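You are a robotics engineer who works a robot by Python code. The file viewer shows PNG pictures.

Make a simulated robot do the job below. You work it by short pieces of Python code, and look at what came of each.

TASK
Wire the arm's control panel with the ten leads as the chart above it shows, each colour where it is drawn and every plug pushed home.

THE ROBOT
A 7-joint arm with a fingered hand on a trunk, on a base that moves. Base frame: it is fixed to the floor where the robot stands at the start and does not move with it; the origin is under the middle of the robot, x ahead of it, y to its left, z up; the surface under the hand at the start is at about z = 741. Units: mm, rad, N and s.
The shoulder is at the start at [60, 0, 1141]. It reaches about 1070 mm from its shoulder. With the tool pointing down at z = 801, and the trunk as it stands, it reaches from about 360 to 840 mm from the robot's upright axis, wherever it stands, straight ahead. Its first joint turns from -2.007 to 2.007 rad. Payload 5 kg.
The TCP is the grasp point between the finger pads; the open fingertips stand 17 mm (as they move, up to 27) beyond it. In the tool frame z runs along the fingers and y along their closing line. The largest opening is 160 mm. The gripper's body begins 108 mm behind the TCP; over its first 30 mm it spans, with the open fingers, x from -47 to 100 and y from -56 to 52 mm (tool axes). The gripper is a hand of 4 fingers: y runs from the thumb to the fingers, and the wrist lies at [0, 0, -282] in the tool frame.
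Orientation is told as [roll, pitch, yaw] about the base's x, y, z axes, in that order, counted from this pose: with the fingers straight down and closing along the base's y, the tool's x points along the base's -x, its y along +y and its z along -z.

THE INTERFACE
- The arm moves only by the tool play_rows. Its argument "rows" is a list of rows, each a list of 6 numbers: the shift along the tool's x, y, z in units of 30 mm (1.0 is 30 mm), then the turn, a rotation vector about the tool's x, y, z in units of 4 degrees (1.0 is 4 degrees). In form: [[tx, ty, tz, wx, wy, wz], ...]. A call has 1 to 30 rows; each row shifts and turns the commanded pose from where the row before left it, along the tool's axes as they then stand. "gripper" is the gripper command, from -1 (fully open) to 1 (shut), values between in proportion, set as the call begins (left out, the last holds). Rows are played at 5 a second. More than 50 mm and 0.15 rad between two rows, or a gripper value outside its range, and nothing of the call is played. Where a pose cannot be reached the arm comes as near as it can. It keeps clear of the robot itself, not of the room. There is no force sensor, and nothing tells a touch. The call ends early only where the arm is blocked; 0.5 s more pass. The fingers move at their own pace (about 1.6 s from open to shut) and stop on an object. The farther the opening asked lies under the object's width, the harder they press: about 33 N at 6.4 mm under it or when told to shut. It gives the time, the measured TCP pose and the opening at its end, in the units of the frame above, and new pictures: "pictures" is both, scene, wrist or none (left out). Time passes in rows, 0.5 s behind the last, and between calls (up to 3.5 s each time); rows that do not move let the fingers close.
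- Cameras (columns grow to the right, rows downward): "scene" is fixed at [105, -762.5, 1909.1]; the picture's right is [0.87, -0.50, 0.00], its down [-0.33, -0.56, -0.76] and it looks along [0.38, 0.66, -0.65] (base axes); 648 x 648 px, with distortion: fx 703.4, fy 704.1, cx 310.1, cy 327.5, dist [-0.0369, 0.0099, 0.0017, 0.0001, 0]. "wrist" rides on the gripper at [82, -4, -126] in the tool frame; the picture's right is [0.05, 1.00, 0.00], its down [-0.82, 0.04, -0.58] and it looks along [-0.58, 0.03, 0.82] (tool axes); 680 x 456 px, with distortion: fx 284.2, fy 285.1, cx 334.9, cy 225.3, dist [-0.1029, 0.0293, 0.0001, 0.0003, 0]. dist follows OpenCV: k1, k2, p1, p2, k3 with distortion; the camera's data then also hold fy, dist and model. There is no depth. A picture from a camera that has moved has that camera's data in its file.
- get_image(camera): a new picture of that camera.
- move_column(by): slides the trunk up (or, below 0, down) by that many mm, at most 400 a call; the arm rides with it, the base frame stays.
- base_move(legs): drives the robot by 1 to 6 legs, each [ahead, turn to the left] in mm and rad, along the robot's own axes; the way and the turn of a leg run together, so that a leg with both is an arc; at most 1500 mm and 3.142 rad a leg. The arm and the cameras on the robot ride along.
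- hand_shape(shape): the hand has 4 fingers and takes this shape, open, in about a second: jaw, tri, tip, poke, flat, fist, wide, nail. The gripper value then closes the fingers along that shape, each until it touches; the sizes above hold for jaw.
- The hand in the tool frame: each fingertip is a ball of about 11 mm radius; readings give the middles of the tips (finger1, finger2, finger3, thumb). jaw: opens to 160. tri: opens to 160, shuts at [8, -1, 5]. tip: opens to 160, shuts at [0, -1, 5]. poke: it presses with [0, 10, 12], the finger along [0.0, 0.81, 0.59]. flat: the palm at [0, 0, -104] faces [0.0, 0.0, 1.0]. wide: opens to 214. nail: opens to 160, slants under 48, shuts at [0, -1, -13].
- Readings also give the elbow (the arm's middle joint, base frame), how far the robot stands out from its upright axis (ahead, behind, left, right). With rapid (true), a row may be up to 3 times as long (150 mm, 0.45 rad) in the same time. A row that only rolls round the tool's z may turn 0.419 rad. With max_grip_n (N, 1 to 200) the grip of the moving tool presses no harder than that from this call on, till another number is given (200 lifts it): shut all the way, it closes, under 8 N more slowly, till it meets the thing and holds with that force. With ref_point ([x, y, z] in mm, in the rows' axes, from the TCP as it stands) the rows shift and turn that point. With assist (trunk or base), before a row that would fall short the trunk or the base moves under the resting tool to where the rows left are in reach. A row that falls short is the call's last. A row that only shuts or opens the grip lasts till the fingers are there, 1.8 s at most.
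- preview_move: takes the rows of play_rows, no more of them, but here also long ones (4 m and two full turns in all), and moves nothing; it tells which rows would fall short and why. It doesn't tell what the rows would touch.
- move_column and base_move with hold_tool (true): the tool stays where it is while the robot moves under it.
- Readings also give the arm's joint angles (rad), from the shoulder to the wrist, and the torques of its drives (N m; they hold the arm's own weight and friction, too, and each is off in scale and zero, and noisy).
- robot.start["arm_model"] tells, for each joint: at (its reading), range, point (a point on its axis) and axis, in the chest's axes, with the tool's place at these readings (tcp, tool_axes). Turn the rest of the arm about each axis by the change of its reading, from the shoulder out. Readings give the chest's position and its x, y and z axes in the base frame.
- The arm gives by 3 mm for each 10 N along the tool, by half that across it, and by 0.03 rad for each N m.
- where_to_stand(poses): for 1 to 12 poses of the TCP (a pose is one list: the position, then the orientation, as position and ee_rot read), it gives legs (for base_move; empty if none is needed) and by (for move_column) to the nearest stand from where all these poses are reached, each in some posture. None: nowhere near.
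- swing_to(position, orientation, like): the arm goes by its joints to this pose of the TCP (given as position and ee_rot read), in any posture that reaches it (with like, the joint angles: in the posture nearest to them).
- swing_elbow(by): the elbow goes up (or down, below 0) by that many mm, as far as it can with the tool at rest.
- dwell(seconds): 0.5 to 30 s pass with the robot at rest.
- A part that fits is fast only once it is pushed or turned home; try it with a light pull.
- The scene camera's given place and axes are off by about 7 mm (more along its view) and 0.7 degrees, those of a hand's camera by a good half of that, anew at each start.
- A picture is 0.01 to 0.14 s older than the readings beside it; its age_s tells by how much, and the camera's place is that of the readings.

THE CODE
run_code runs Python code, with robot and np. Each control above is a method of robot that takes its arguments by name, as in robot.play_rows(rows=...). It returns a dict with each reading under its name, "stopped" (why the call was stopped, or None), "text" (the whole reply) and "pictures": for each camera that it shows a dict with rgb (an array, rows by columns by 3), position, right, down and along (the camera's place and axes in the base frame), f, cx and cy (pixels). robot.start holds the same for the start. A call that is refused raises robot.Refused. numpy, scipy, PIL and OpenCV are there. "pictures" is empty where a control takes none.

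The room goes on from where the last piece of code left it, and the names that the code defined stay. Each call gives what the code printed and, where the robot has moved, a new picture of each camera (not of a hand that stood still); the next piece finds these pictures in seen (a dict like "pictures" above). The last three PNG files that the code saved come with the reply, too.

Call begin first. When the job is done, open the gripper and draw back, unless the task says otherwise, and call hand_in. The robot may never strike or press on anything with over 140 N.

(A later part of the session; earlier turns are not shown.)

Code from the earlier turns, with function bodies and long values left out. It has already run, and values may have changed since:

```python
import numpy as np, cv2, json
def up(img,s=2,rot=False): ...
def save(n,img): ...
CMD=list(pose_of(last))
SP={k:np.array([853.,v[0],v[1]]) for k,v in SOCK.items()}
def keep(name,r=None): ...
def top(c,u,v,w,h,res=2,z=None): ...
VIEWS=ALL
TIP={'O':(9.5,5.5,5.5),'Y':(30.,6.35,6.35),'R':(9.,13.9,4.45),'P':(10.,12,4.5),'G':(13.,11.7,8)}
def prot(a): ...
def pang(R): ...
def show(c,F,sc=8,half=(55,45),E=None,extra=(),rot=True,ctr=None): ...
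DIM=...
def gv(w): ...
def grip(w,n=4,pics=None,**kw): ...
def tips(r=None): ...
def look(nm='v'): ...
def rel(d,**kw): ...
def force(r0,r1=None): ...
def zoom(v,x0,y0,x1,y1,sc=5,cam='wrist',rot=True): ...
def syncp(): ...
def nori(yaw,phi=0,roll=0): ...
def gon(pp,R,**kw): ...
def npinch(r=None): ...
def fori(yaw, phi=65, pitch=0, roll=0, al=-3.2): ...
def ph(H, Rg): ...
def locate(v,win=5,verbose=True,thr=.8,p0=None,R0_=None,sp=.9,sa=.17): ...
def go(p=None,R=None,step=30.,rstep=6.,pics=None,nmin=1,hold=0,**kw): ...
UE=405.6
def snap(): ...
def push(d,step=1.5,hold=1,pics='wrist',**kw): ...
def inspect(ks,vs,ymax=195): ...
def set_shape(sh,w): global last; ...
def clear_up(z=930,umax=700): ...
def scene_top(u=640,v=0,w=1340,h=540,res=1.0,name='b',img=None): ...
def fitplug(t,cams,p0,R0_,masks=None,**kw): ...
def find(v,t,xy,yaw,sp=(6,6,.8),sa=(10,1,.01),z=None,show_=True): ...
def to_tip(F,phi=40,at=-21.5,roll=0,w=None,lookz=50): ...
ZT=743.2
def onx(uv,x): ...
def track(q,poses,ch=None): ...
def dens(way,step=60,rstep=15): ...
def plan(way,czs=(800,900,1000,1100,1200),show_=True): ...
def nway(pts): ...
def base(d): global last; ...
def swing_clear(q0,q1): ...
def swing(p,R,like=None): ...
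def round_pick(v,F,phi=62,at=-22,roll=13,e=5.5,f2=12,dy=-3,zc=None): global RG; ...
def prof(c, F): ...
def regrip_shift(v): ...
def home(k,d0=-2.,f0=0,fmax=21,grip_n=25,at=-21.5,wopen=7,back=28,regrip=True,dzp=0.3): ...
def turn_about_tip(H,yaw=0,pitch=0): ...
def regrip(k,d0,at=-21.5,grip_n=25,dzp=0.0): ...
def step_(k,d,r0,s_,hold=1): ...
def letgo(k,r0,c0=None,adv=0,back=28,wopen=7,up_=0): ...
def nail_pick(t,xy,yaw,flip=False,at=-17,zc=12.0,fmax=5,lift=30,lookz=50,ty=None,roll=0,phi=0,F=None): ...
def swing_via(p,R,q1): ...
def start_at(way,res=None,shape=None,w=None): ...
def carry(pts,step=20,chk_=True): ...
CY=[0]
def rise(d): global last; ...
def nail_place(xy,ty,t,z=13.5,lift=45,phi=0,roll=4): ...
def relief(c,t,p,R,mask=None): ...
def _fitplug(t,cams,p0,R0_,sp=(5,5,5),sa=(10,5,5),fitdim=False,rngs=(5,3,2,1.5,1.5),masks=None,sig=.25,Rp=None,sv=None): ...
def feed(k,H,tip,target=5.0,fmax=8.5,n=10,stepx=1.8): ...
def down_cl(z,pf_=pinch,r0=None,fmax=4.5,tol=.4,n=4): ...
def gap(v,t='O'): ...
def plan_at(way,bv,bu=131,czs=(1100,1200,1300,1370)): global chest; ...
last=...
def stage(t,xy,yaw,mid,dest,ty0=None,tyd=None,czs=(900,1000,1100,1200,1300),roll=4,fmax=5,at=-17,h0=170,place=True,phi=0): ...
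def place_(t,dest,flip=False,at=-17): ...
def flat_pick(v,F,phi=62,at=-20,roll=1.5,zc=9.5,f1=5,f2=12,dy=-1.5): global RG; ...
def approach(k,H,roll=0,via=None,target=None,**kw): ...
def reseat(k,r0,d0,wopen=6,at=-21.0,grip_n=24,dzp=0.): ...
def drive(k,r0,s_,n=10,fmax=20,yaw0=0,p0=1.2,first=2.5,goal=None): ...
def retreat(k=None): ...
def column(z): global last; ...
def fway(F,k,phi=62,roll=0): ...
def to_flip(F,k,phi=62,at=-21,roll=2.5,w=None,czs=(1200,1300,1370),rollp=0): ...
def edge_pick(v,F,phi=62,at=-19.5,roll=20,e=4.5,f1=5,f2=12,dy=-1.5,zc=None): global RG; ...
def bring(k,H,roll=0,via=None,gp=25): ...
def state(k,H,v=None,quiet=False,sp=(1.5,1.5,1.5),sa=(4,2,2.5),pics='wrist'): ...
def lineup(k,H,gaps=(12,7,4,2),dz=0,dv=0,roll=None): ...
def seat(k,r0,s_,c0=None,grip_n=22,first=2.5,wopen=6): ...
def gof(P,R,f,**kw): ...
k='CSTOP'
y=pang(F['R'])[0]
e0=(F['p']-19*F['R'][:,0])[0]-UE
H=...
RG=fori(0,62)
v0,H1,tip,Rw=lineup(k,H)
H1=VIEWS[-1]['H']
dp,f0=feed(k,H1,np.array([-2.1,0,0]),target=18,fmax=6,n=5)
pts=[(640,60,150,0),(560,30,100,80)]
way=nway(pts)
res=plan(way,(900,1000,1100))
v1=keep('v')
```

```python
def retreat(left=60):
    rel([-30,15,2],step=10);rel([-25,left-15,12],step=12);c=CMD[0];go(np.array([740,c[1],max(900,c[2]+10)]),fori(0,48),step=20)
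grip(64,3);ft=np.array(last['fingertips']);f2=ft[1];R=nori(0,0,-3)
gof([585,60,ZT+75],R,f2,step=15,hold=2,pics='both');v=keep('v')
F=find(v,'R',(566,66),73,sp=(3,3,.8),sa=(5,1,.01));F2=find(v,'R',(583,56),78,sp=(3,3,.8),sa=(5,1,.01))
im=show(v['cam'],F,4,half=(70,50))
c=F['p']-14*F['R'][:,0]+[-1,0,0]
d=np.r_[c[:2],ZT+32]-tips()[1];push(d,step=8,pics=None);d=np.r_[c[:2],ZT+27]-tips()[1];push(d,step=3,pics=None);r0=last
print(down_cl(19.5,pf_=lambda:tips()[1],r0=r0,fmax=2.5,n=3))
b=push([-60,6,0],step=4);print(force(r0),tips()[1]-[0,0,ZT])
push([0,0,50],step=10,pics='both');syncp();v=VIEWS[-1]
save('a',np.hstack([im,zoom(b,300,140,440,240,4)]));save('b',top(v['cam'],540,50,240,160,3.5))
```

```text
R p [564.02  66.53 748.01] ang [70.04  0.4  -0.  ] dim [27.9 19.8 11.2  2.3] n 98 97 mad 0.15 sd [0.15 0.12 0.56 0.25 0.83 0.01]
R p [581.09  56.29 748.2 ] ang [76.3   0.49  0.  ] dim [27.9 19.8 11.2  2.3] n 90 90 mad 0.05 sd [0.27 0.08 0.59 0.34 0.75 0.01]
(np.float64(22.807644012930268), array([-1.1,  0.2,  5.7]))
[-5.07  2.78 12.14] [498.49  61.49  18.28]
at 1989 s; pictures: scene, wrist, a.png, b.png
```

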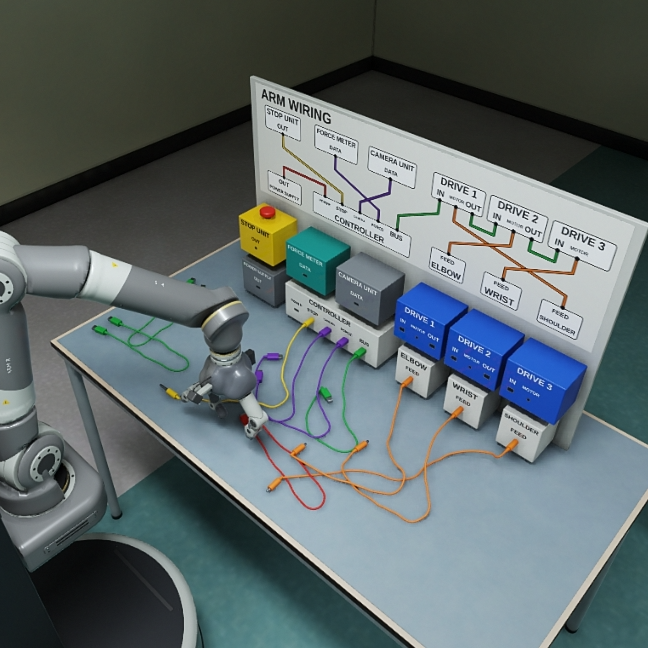

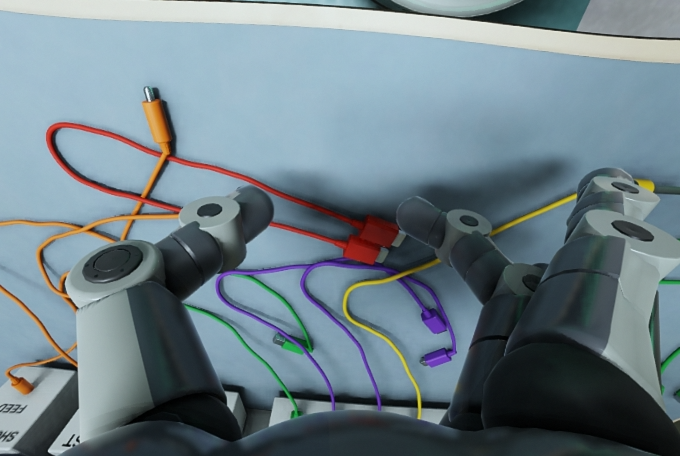

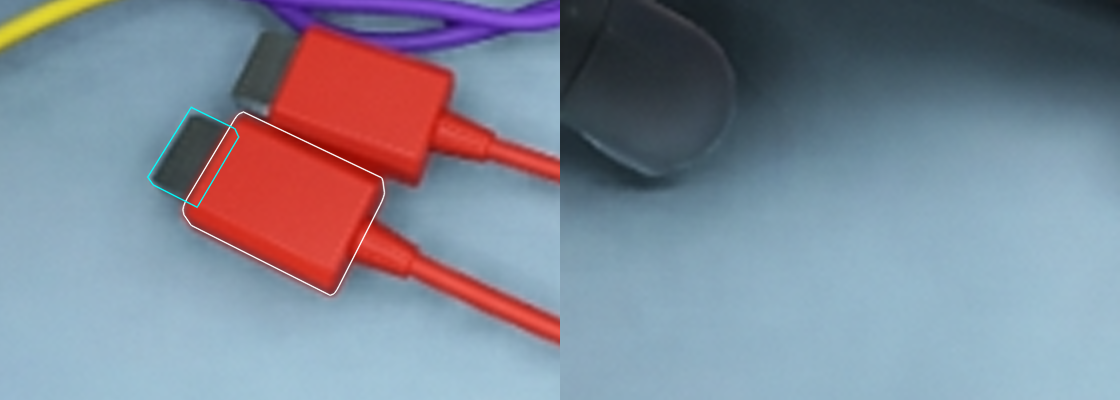

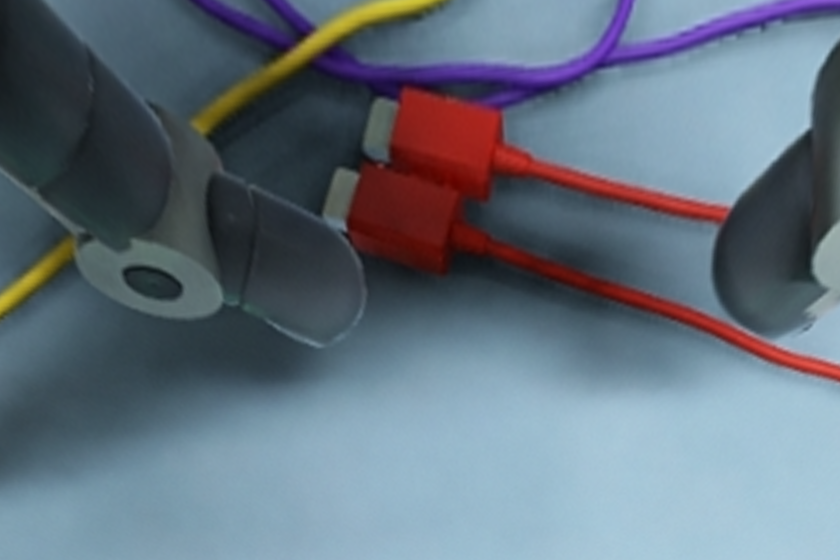

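```python
R=nori(0,0,-4)
gof([557,11,ZT+40],R,f2,step=15,hold=1)
d=np.array([557,11,ZT+22])-tips()[1];push(d,step=4,pics=None);r0=last
print(down_cl(12.3,pf_=lambda:tips()[1],r0=r0,fmax=2.5,n=3),tips()-[0,0,ZT]);a=snap()
push([-12,10,0],step=3,pics=None);b=push([-20,18,0],step=3);c=push([-18,10,0],step=3);print(force(r0),tips()[1]-[0,0,ZT])
push([0,0,50],step=10,pics=None);syncp();rel([45,-25,10],hold=1,pics='both');v=keep('v')
save('a',np.hstack([zoom(w,330,140,470,280,3) for w in (a,b,c)]));save('b',top(v['cam'],540,50,240,160,3.5))
```

```text
(np.float64(9.936197838102203), array([ 0.91, -0.37, -0.97])) [[527.29  93.77  20.04]
 [557.36  11.45   9.94]
 [587.48  92.88  18.19]
 [558.17 -75.7   18.06]]
[-1.18 -0.24  9.56] [508.15  48.69  11.16]
at 2003 s; pictures: scene, wrist, a.png, b.png
```

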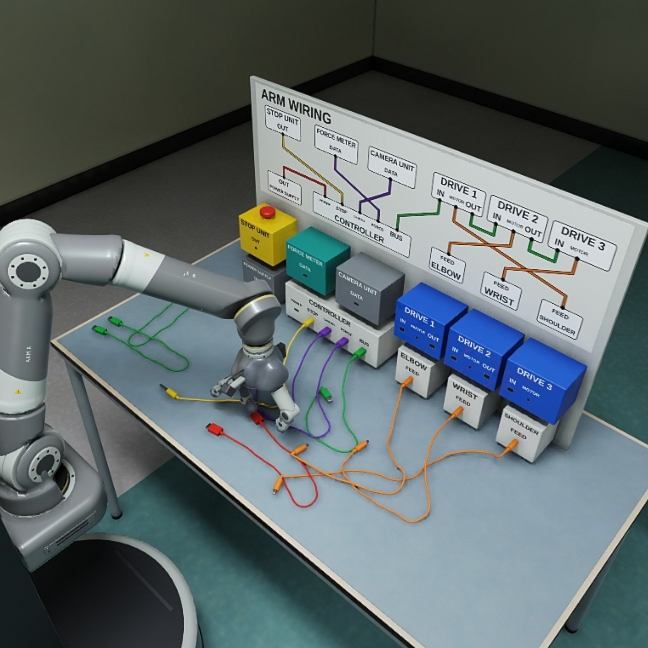

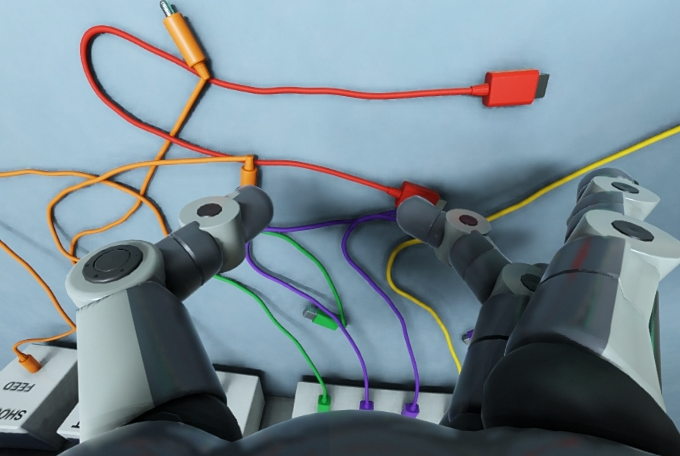

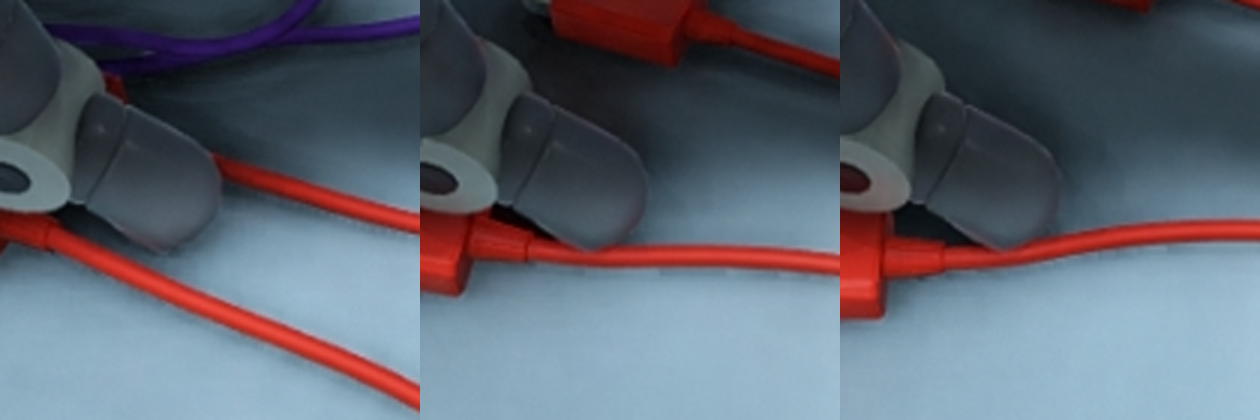

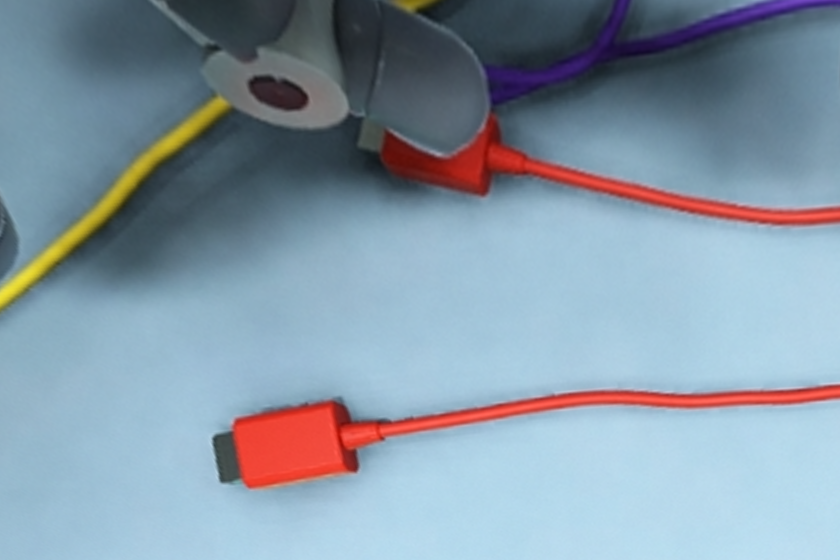

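```python
F=find(v,'R',(490,102),96)
pts=[(500,90,170,276),(492,85,12,276),(500,20,150,276),(520,-110,300,276)]
way=nway(pts);res=plan(way,(900,1000,1050,1100))
start_at(way,res,'nail',32)
F=nail_pick('R',F['p'],96,flip=True,roll=5,fmax=7,at=-17);CY[0]=pang(F['R'])[0]+180
carry([None]+pts[2:],step=14)
v=look();scene_top(600,-100,600,400,1.5,'b');
```

```text
R p [490.25  98.84 747.75] ang [100.13   0.95  -0.  ] dim [27.9 19.8 11.2  2.3] n 156 153 mad 0.27 sd [0.08 0.24 0.42 0.24 0.9  0.01]
plan cz 900 margin 0.21 q6min 0.89 [ 0.27 -0.1  -0.    2.05 -0.4   1.42 -0.79] [ 0.66  0.15 -0.    1.43 -0.61  1.9  -1.38]
plan cz 1000 margin 0.22 q6min 0.55 [ 0.27  0.01 -0.    2.21 -0.29  1.08 -0.67] [ 0.66  0.16 -0.    1.67 -0.46  1.56 -1.23]
swing [0.194, -0.099, -0.075, 2.042, -0.412, 1.419, -0.784] [0.09 0.87 0.7 ] [0.11 0.01 0.02]
R p [489.73  96.09 748.45] ang [100.23   0.18   0.  ] dim [27.9 19.8 11.2  2.3] n 109 109 mad 0.14 sd [0.08 0.3  0.48 0.18 0.94 0.01]
down 12.8 [-0.33 -0.06  3.63] tips [23.71 14.02 23.5  12.4 ]
shut 12.7
up 12.7
margin 0.29 q6 0.99
carried [0.424, 0.166, -0.288, 1.417, -0.564, 1.908, -1.436] 12.1
at 2031 s; pictures: scene, wrist, a.png, b.png
```

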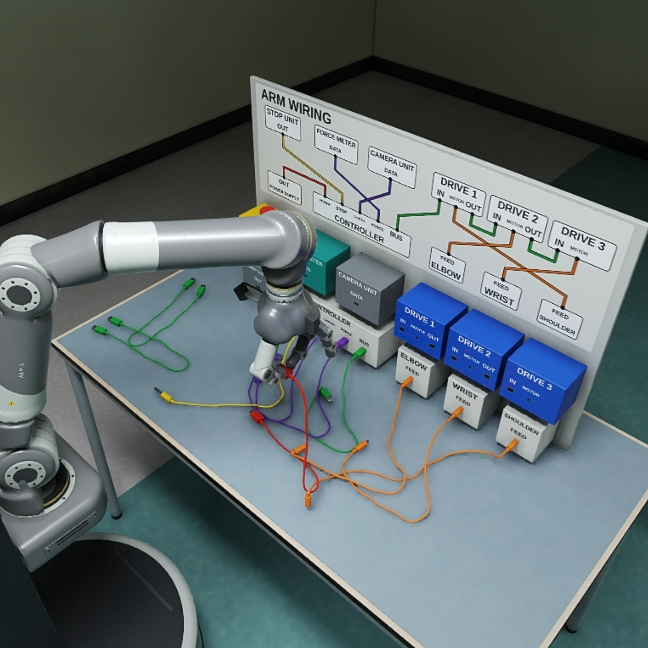

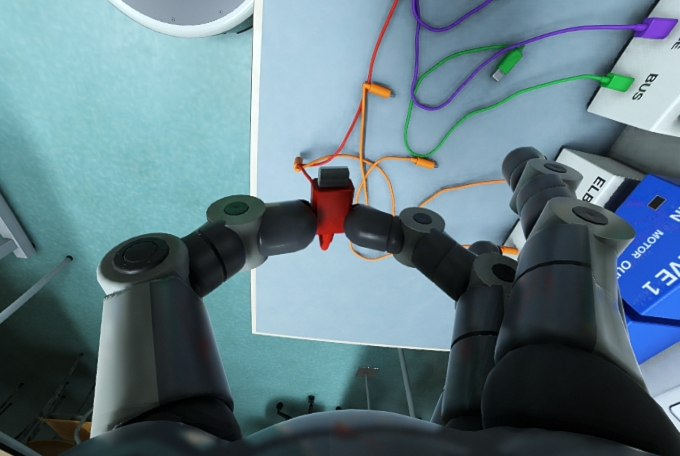

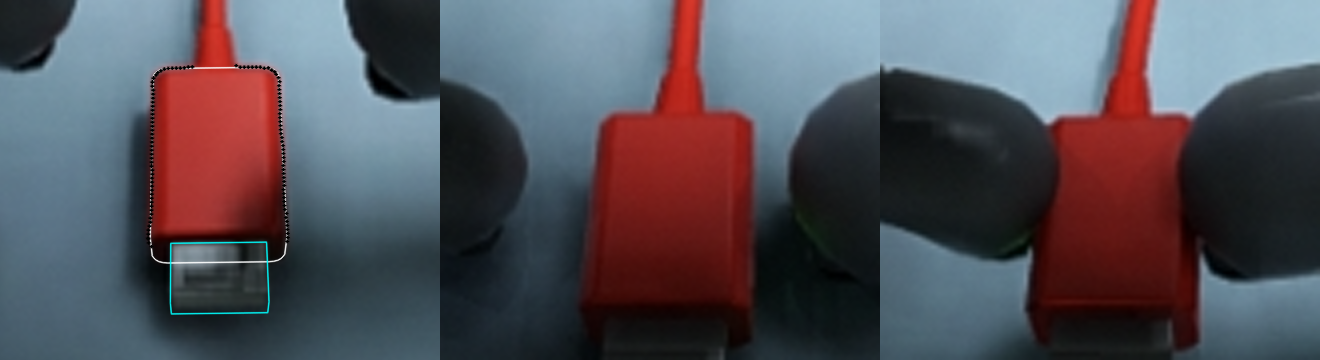

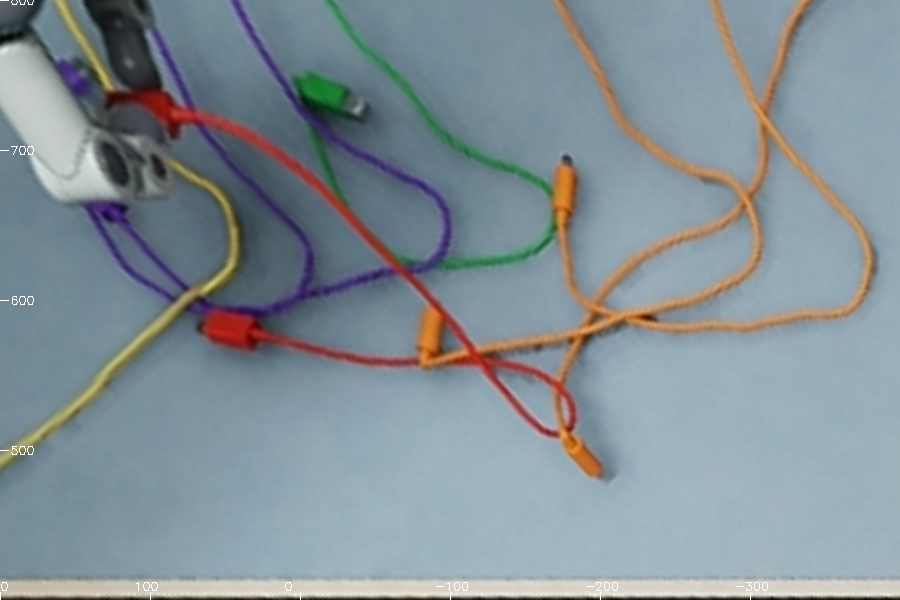

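```python
carry([None,(400,-160,300,276)],step=10)
v=look();a=scene_top(560,-100,440,320,1.4,None)
rise(110);v=look();b=scene_top(560,-100,440,320,1.4,None);save('b',np.hstack([a,b]))
```

```text
margin 0.34 q6 1.87
carried [0.546, 0.033, -0.389, 1.571, -0.586, 1.869, -1.644] 10.5
chest z 1009.9 pinch h 411 10.5 None
at 2037 s; pictures: scene, wrist, b.png
```

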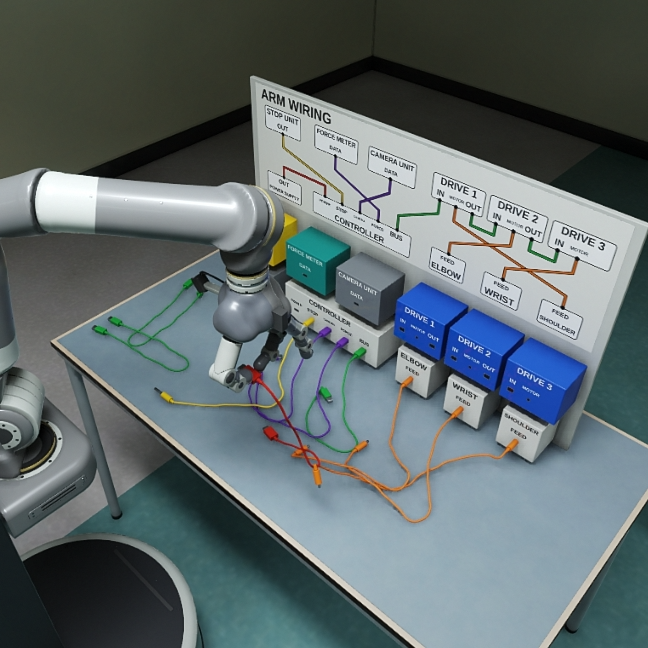

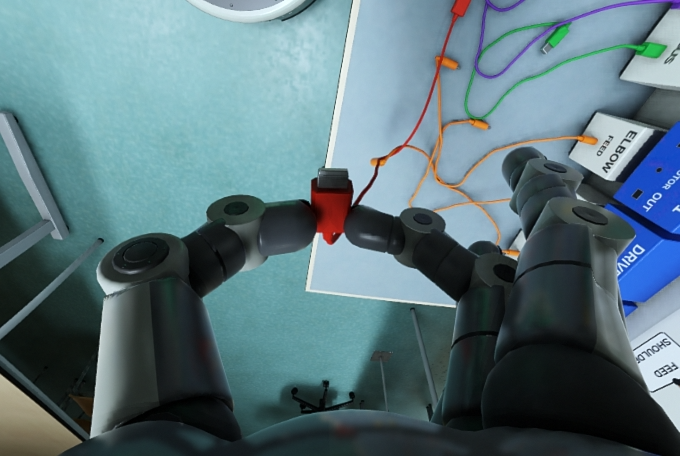

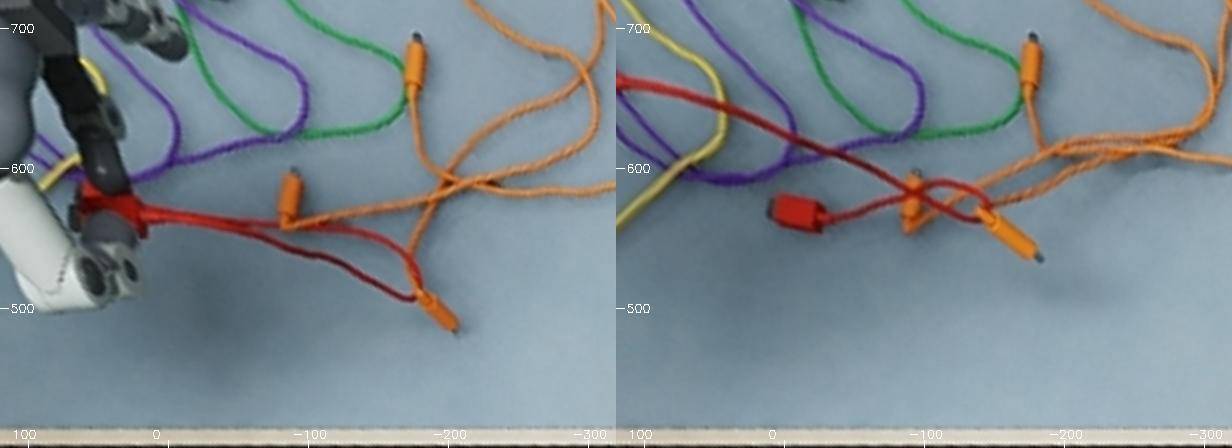

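```python
rise(60);carry([None,(440,-20,470,276)],step=10);go(hold=3)
v=look();a=scene_top(560,-60,520,320,1.3,None)
save('b',np.hstack([a,up(v['scene']['rgb'][330:538,200:440],2)]))
```

```text
chest z 1070.2 pinch h 469 10.5 None
margin 0.16 q6 1.85
carried [0.485, -0.157, -0.103, 1.763, -0.604, 1.861, -1.292] 10.5
at 2045 s; pictures: scene, wrist, b.png
```

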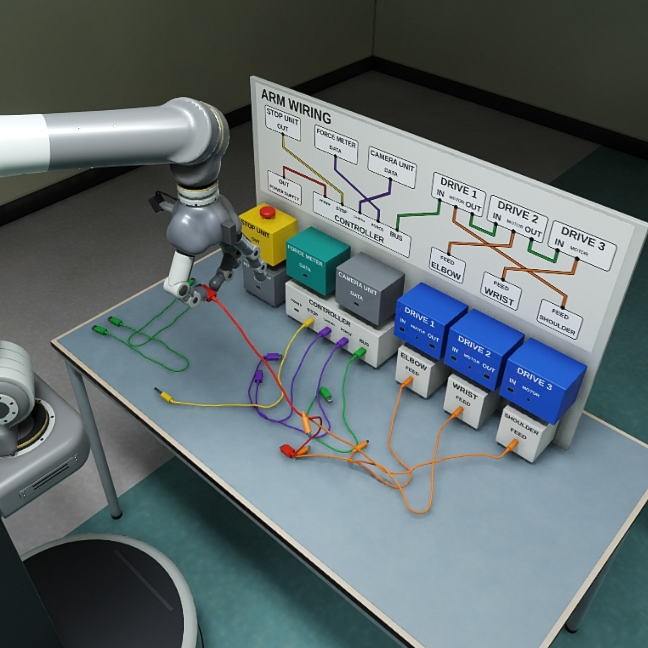

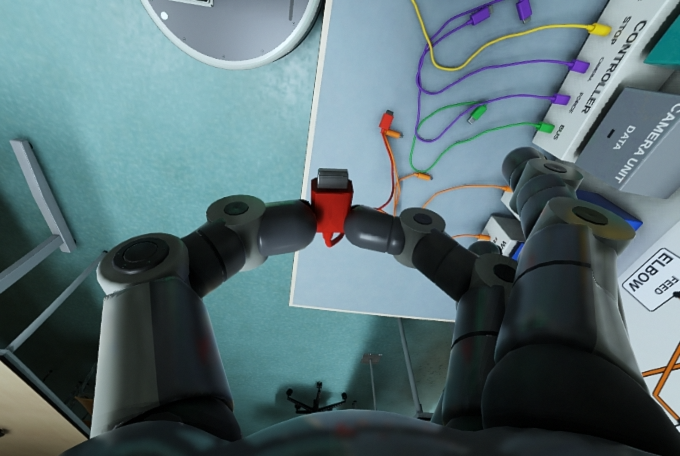

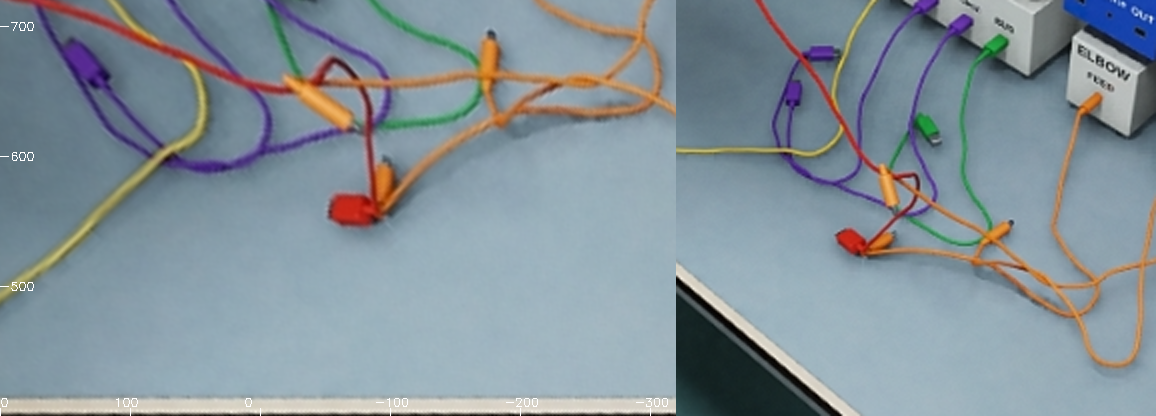

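```python
r0=last;ims=[]
for i in range(3):
    rise(35);rel([0,25,0],step=8,hold=2,pics='both');v=keep('v');print(force(r0),last['opening'])
    ims.append(up(v['scene']['rgb'][310:540,200:440],2))
save('b',np.hstack(ims))
```

```text
chest z 1102.8 pinch h 505 10.2 None
[-1.39  0.96  1.29] 10.2
chest z 1139.1 pinch h 541 9.9 None
[-2.37  1.06  2.84] 9.9
chest z 1173.1 pinch h 577 9.9 None
[-3.76  1.88  3.56] 9.9
at 2055 s; pictures: scene, wrist, b.png
```

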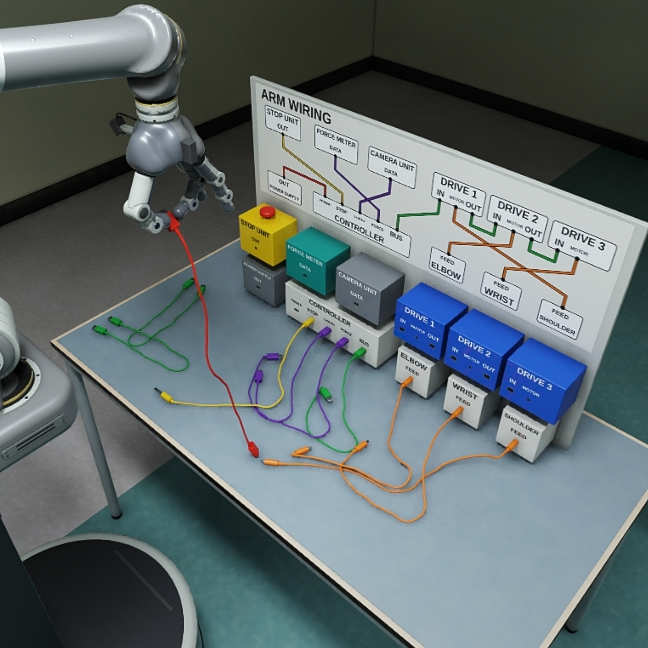

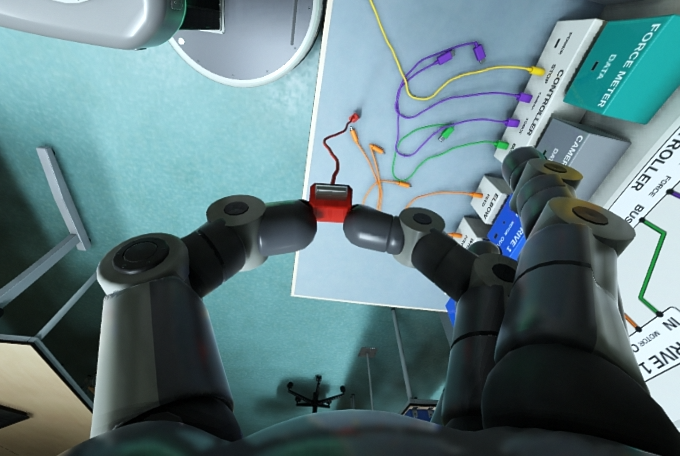

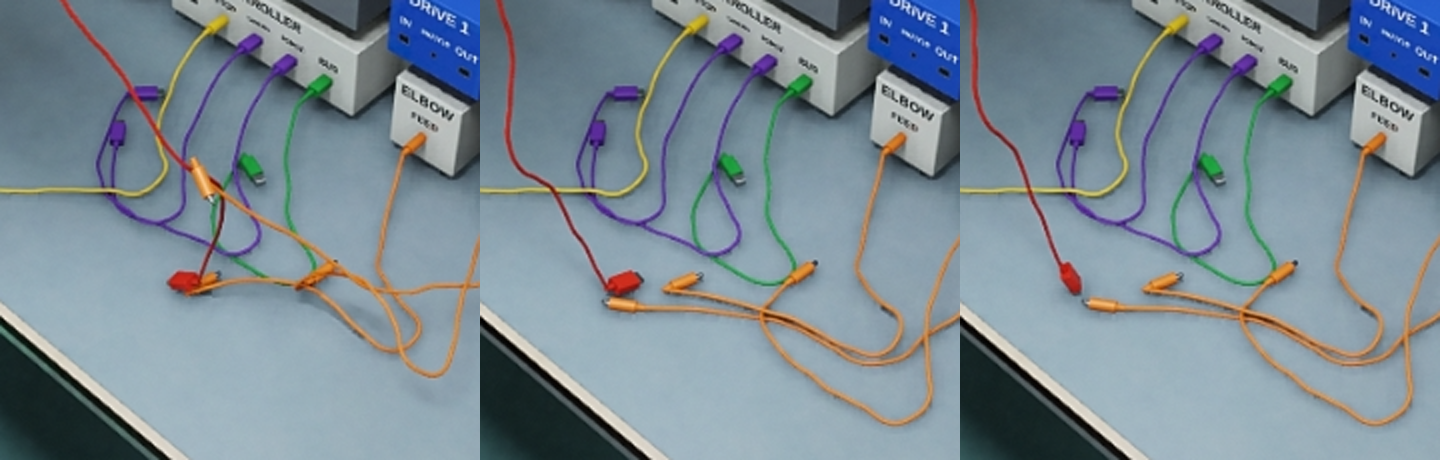

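```python
rise(70);carry([None,(560,200,645,276),(720,290,630,276)],step=12);go(hold=10)
rise(-70)
carry([None,(660,275,500,276)],step=10);rise(-200)
carry([None,(520,250,270,280),(470,310,170,282)],step=14);rise(-40)
carry([None,(440,420,50,283),(425,470,32,283)],step=14)
v=look();scene_top(640,300,660,540,1.2,'c');
```

```text
chest z 1244.6 pinch h 646 9.9 None
margin 0.06 q6 1.85
carried [0.016, 0.459, 0.298, 1.058, -0.803, 2.009, -0.534] 9.9
chest z 1176.1 pinch h 561 9.9 None
margin 0.58 q6 1.68
carried [0.115, 0.271, 0.344, 1.482, -0.6, 1.682, -0.391] 9.9
chest z 975.8 pinch h 301 9.9 None
margin 0.21 q6 1.16
carried [0.108, -0.099, 0.417, 2.239, -0.265, 1.171, -0.251] 9.9
chest z 937.8 pinch h 130 9.9 None
margin 0.23 q6 0.85
carried [-0.175, 0.22, 0.635, 2.232, -0.431, 0.864, 0.485] 10.0
at 2085 s; pictures: scene, wrist, c.png
```

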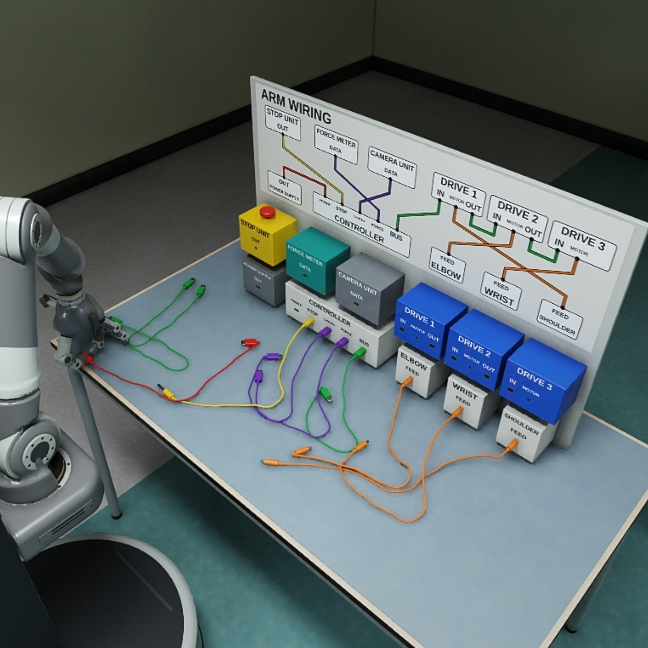

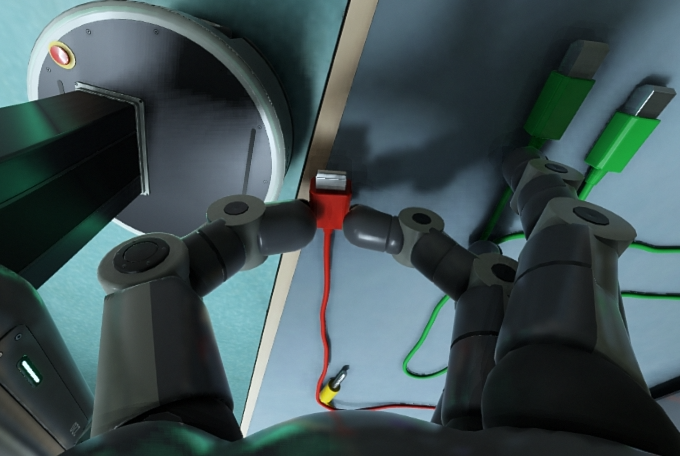

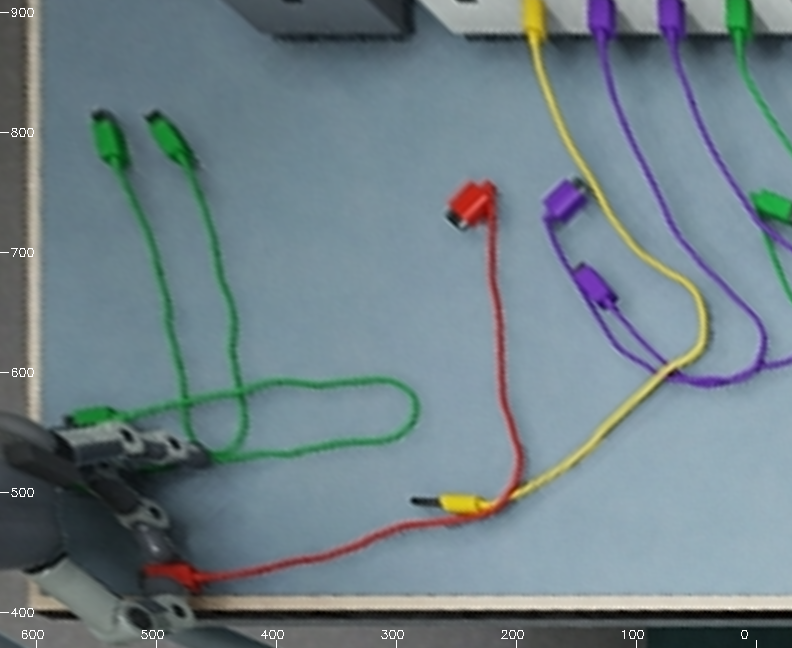

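```python
k='CPOW'
gon([421,478,ZT+20],nori(283,0,3),step=3,hold=1)
rel(np.r_[420,484,ZT+13.5]-npinch(),step=2,hold=1,pics='wrist');a=keep('x')
grip(28,5,max_grip_n=200);rel([0,0,45],step=8,hold=1,pics='both');syncp();v=keep('x')
F=find(v,'R',(416,503),103,sa=(14,1,.01));y=pang(F['R'])[0];e0=(F['p']-20*F['R'][:,0])[0]-UE;print('e0',e0)
save('b',np.hstack([zoom(a,270,130,410,280,3),top(v['cam'],440,480,200,150,3)]))
if 5<e0<19 and 88<y<113 and F['inl']>70:
    v,F=to_flip(F,k,roll=-8,rollp=-15)
    H=edge_pick(v,F,roll=18,e=5,at=-20)
```

```text
Traceback (most recent call last):
  File "code166", line 3, in <module>
    rel(np.r_[420,484,ZT+13.5]-npinch(),step=2,hold=1,pics='wrist');a=keep('x')
    ~~~^^^^^^^^^^^^^^^^^^^^^^^^^^^^^^^^^^^^^^^^^^^^^^^^^^^^^^^^^^^^
  File "code20", line 2, in rel
    def rel(d,**kw): return go(CMD[0]+np.array(d,float),**kw)
                            ~~^^^^^^^^^^^^^^^^^^^^^^^^^^^^^^^
  File "code40", line 9, in go
    sync();raise RuntimeError('move fell short %s %s %s | %s'%(e[0],e[1],r['joint angles'],r['text'][:200]))
           ^^^^^^^^^^^^^^^^^^^^^^^^^^^^^^^^^^^^^^^^^^^^^^^^^^^^^^^^^^^^^^^^^^^^^^^^^^^^^^^^^^^^^^^^^^^^^^^^^
RuntimeError: move fell short [-0.31 -9.19  5.31] [ 0.3  -2.26 -2.28] [-0.265, 0.218, 0.604, 2.283, -0.501, 0.733, 0.719] | clock: 2088.1
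position: [267.3, 579.9, 747.7]
ee_rot: [0.092, -0.003, -1.094]
opening: 10.1
shape: nail
fingertips: [[29.6, 96.3, 2.6], [0.1, 14.8, -11.4], [-29.7, 96.9, 3.8], [-0.5, -21.4, -15.1]]
jo
at 2088 s; pictures: scene, wrist
```

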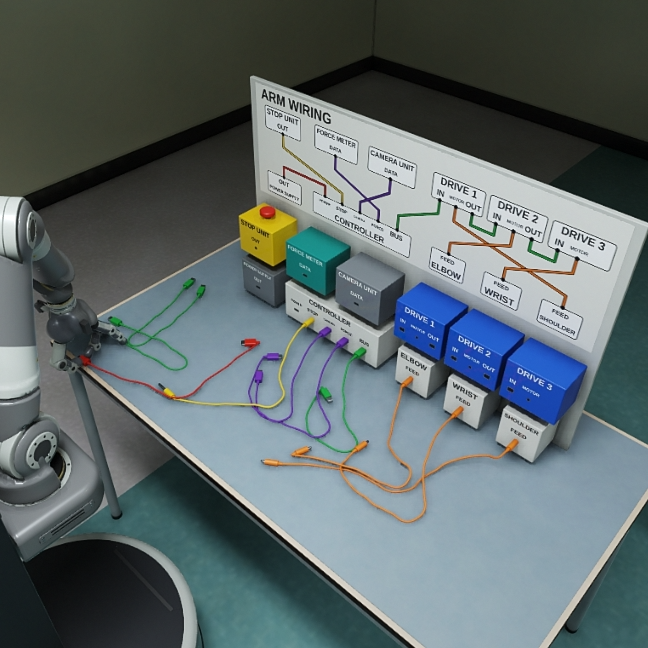

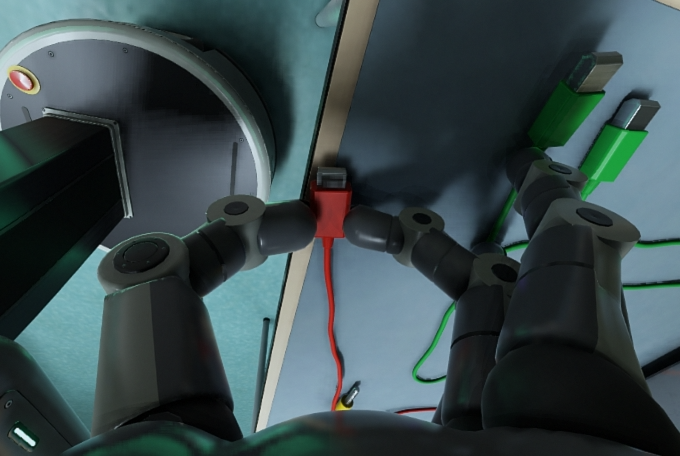

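```python
def nail_place(xy,ty,t,z=13.0,lift=45,phi=0,roll=11):
    syncp()
    gon([xy[0],xy[1],ZT+26],nori(ty,phi,roll),step=12,hold=1)
    d=np.r_[xy[0],xy[1],ZT+z]-npinch();push(d,step=3,hold=1,pics=None)
    push(0,hold=5,pics=None,gripper=gv(DIM[t][1]+8),max_grip_n=200);push([0,0,lift],step=8,hold=1,pics='both');syncp();return VIEWS[-1]
rel([0,0,6],step=3);v=nail_place((420,476),283,'R')
F=find(v,'R',(416,495),103,sa=(14,1,.01));y=pang(F['R'])[0];e0=(F['p']-20*F['R'][:,0])[0]-UE;print('e0',e0)
save('b',top(v['cam'],460,490,240,160,3))
if 5<e0<19 and 88<y<113 and F['inl']>70:
    v,F=to_flip(F,k,roll=-8,rollp=-15)
    H=edge_pick(v,F,roll=18,e=5,at=-20)
```

```text
R p [417.87 491.29 747.87] ang [105.86   0.53  -0.  ] dim [27.9 19.8 11.2  2.3] n 112 110 mad 0.12 sd [0.15 0.24 0.49 0.22 0.88 0.01]
e0 17.74136542865716
plan cz 1370 margin 0.49 q6min 1.17 [-0.08  1.36  0.    2.08 -1.06 -1.34  1.3 ] [-0.13  1.64 -0.    1.37  0.67 -1.17  1.52]
plan cz 1300 margin 0.33 q6min 1.19 [-0.08  1.17  0.    2.23 -1.07 -1.34  1.34] [-0.13  1.46 -0.    1.57  0.67 -1.19  1.53]
swing [-0.075, 1.361, 0.009, 2.072, -1.072, -1.321, 1.297] [ 0.46  1.14 -1.  ] [-0.34 -0.    0.32]
R p [417.92 491.14 747.99] ang [105.96   0.61  -0.  ] dim [27.9 19.8 11.2  2.3] n 133 132 mad 0.18 sd [0.07 0.24 0.4  0.23 0.91 0.01]
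edge 407.4 e0 16.0 shift -11.4
down 2.3/4.5 [-0.24 -0.42  0.71] [77.54 14.31 25.12 -9.87] off [ 0.28 -1.15]
shut 12.7 3.4 [1.56 0.59 5.85] gap 19.0
up 11.8 gap 18.3
in hand: front [22.46  3.45 -2.23] ang [ 5.1   0.57 -9.86] n 87 87 mad 0.20 sd [0.41 0.18 0.39 0.72 1.58 1.23]
[(-9.9, 87), (-11.6, 82), (-12.1, 83), (-10.4, 85), (-11.7, 81), (-12.4, 82)]
at 2126 s; pictures: scene, wrist, b.png, a.png
```

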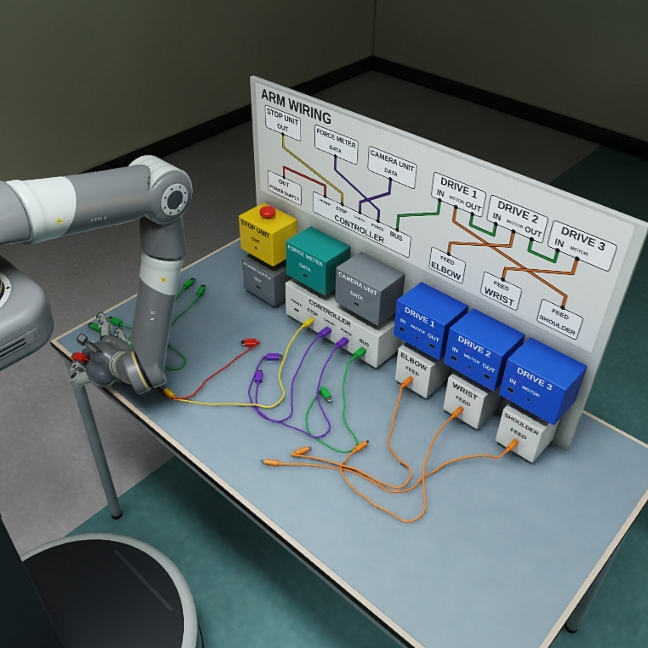

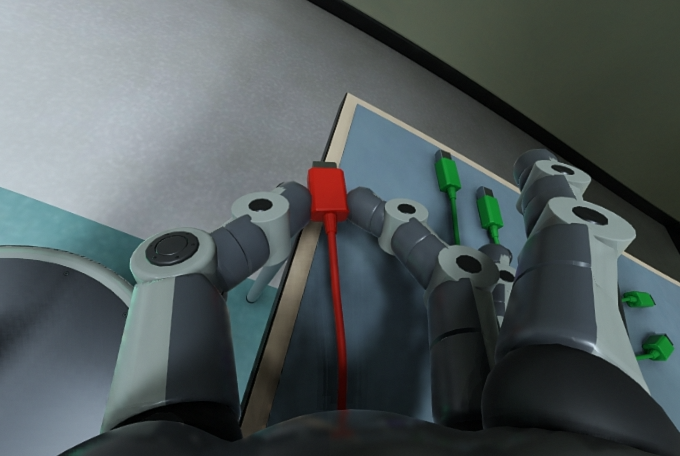

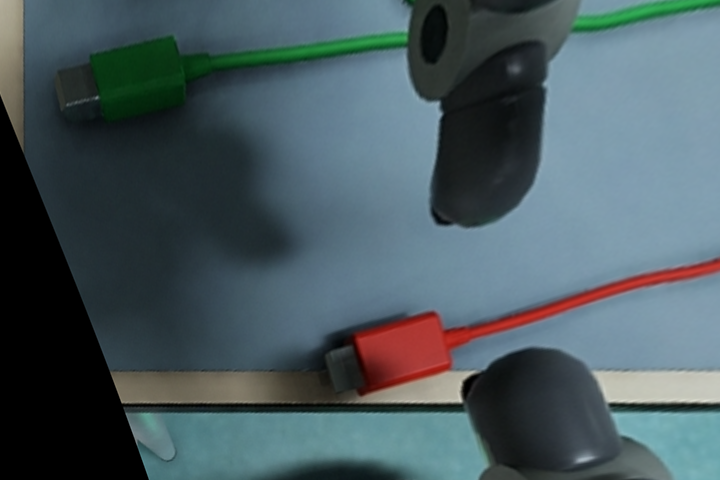

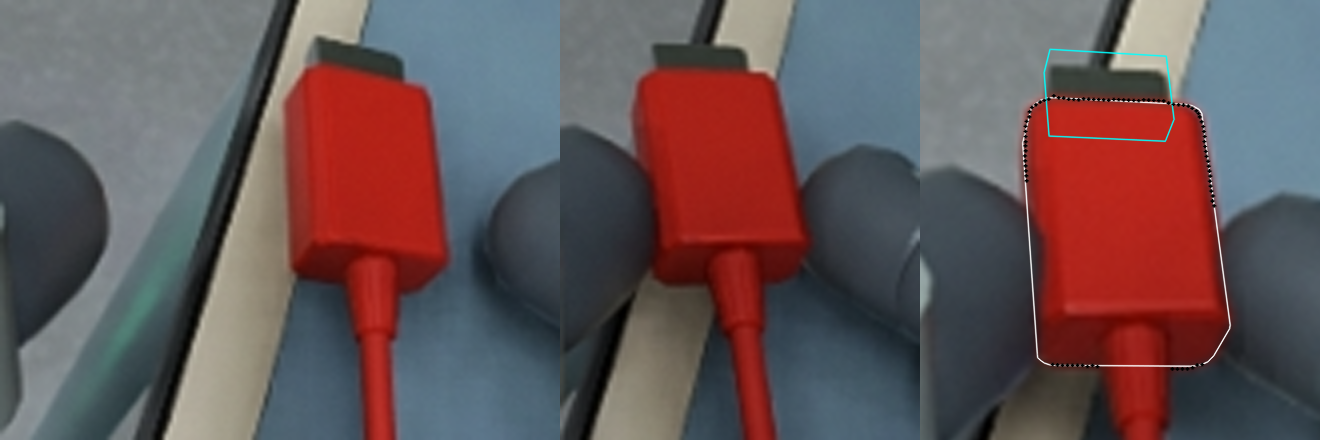

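```python
TIP['R']=(8.0,13.9,4.45)
v0,dp=approach(k,H,fmax=9,target=4.5)
```

```text
q [0.543, 1.836, 0.679, 1.583, 0.342, -1.436, 1.0] chest 1369.4 gaps [18.1 18.2 18.2]
tip [-23.66   1.43   0.3 ] ang [ 2.18  0.52 -1.24] | hand [22.68  3.19 -2.24] [  7.37   0.67 -11.09] inl 84 4 marks 10
tip [-4.23 -0.22 -1.03] ang [-0.19 -0.18 -0.07] | hand [22.72  3.19 -2.27] [  7.49   0.9  -10.99] inl 79 4 marks 9
tip [-1.89 -0.23  0.29] ang [-0.02 -0.28  0.52] | hand [22.72  3.29 -2.27] [  7.66   0.84 -10.39] inl 82 4 marks 8
f1clear 24.3 hand [-7.46 -2.6  10.8 ] gap 18.2
F, Fv, depth, v, z, yaw, pitch, open, f1clear
[[  0.   -0.1  -0.   -0.3   0.3   0.   -0.1  11.5  22.3]
 [ -1.8   0.    1.4  -0.1   0.6  -0.    0.5  11.5  20.5]
 [ -3.5   0.1   2.5  -0.5  -0.1  -0.9   0.2  11.9  19.5]
 [ -3.4   0.6   3.2  -0.2   0.5  -0.3   0.6  12.1  17.2]
 [ -5.9  -0.3   3.3  -0.2   0.6  -1.1   0.3  12.   17. ]
 [ -8.3   0.3   3.4  -0.3   0.1  -1.2   0.1  12.1  14.7]
 [-10.6   0.8   4.1  -0.6  -0.3  -1.9  -0.3  12.2  14.7]]
at 2146 s; pictures: scene, wrist, a.png, b.png
```

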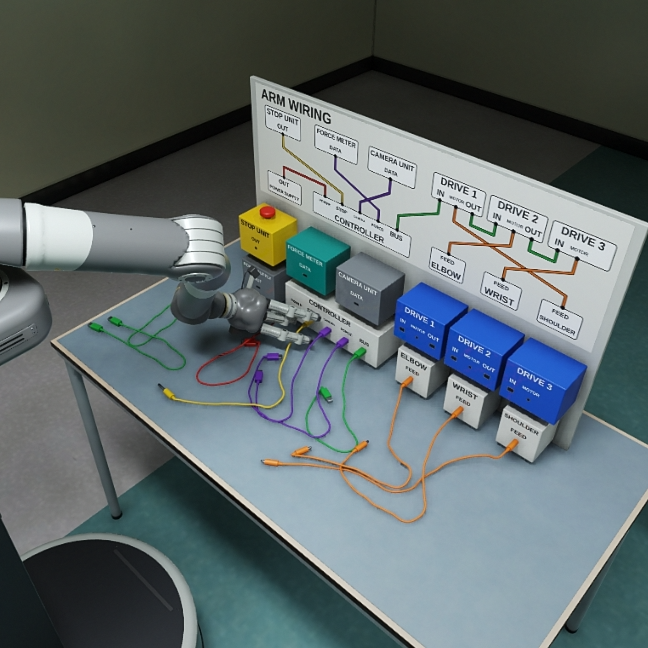

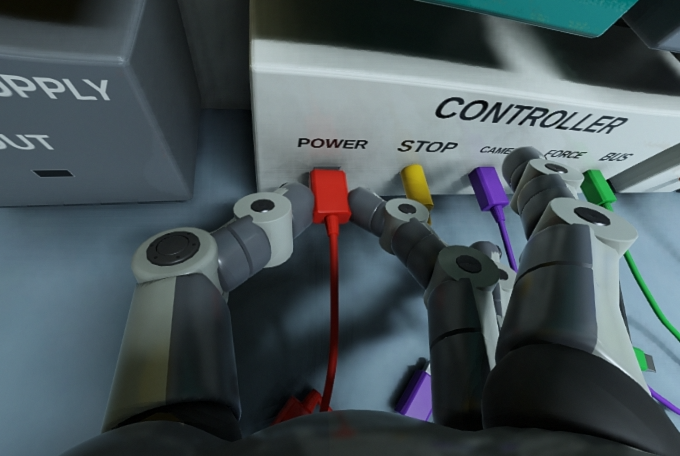

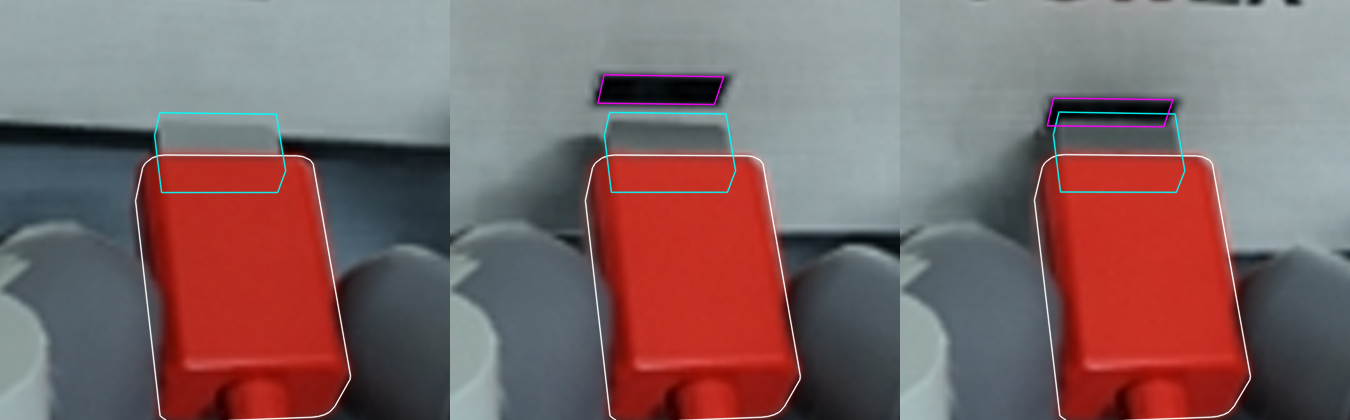

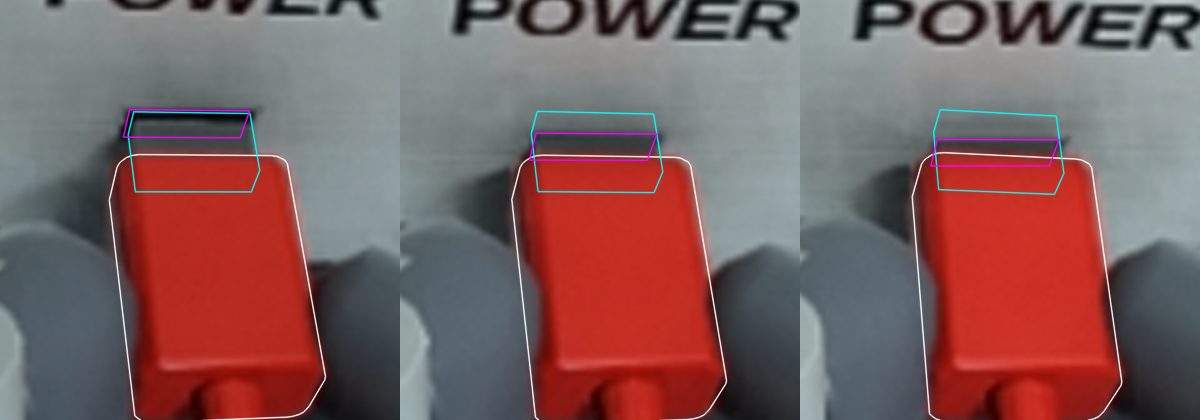

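```python
ok=seat(k,v0['r'],dp-TIP['R'][0],v0['cmd'][0])
if ok:
    v=look();locate(v);out,ims=inspect(['CPOW','CSTOP','CCAM','CFORCE'],[v]);save('a',np.hstack(ims)) if ims else None
```

```text
F(3) seat yaw pitch pinch inl
[[-12.6  -0.1   1.5  -3.1  -1.   -1.7 -23.9  77. ]
 [-14.4   1.2   2.2  -1.2  -0.6  -0.2 -21.4  80. ]
 [-13.3   0.9   0.2   0.4   0.7  -0.2 -19.1  80. ]
 [-17.3  -0.1   0.6   0.4   0.6   0.7 -18.5  82. ]
 [-24.6  -1.6   1.8   0.3   0.4   0.3 -17.6  86. ]]
f1clear 8.3 gap 17.4
eased [-2.59 -0.84 -4.38]
CPOW seat [ 0.53 -0.63 -0.12] ang [ 1.1   0.6  -0.29] inl 115 marks 7 | pinch [-24.34  -1.08   3.12]
loc n 9 res 0.05/0.11 dp [-0.26  0.12  0.45] dR [-0.02  0.07  0.02] sd [0.05 0.06 0.11]
CPOW seat [ 1.37 -0.9  -0.85] ang [ 0.6  -0.41 -0.45] views 1 inl 128 / 144 sd 0.32
CSTOP seat [-0.18 -0.12 -0.23] ang [ 0.49 -1.07 -0.45] views 1 inl 113 / 114 sd 0.35
CCAM seat [ 0.33 -0.03 -0.16] ang [3.43 0.26 1.69] views 1 inl 110 / 114 sd 0.25
CFORCE seat [-0.85 -0.3   0.29] ang [ 5.66 -3.96 -0.5 ] views 1 inl 106 / 111 sd 0.22
at 2158 s; pictures: scene, wrist, c.png, a.png
```

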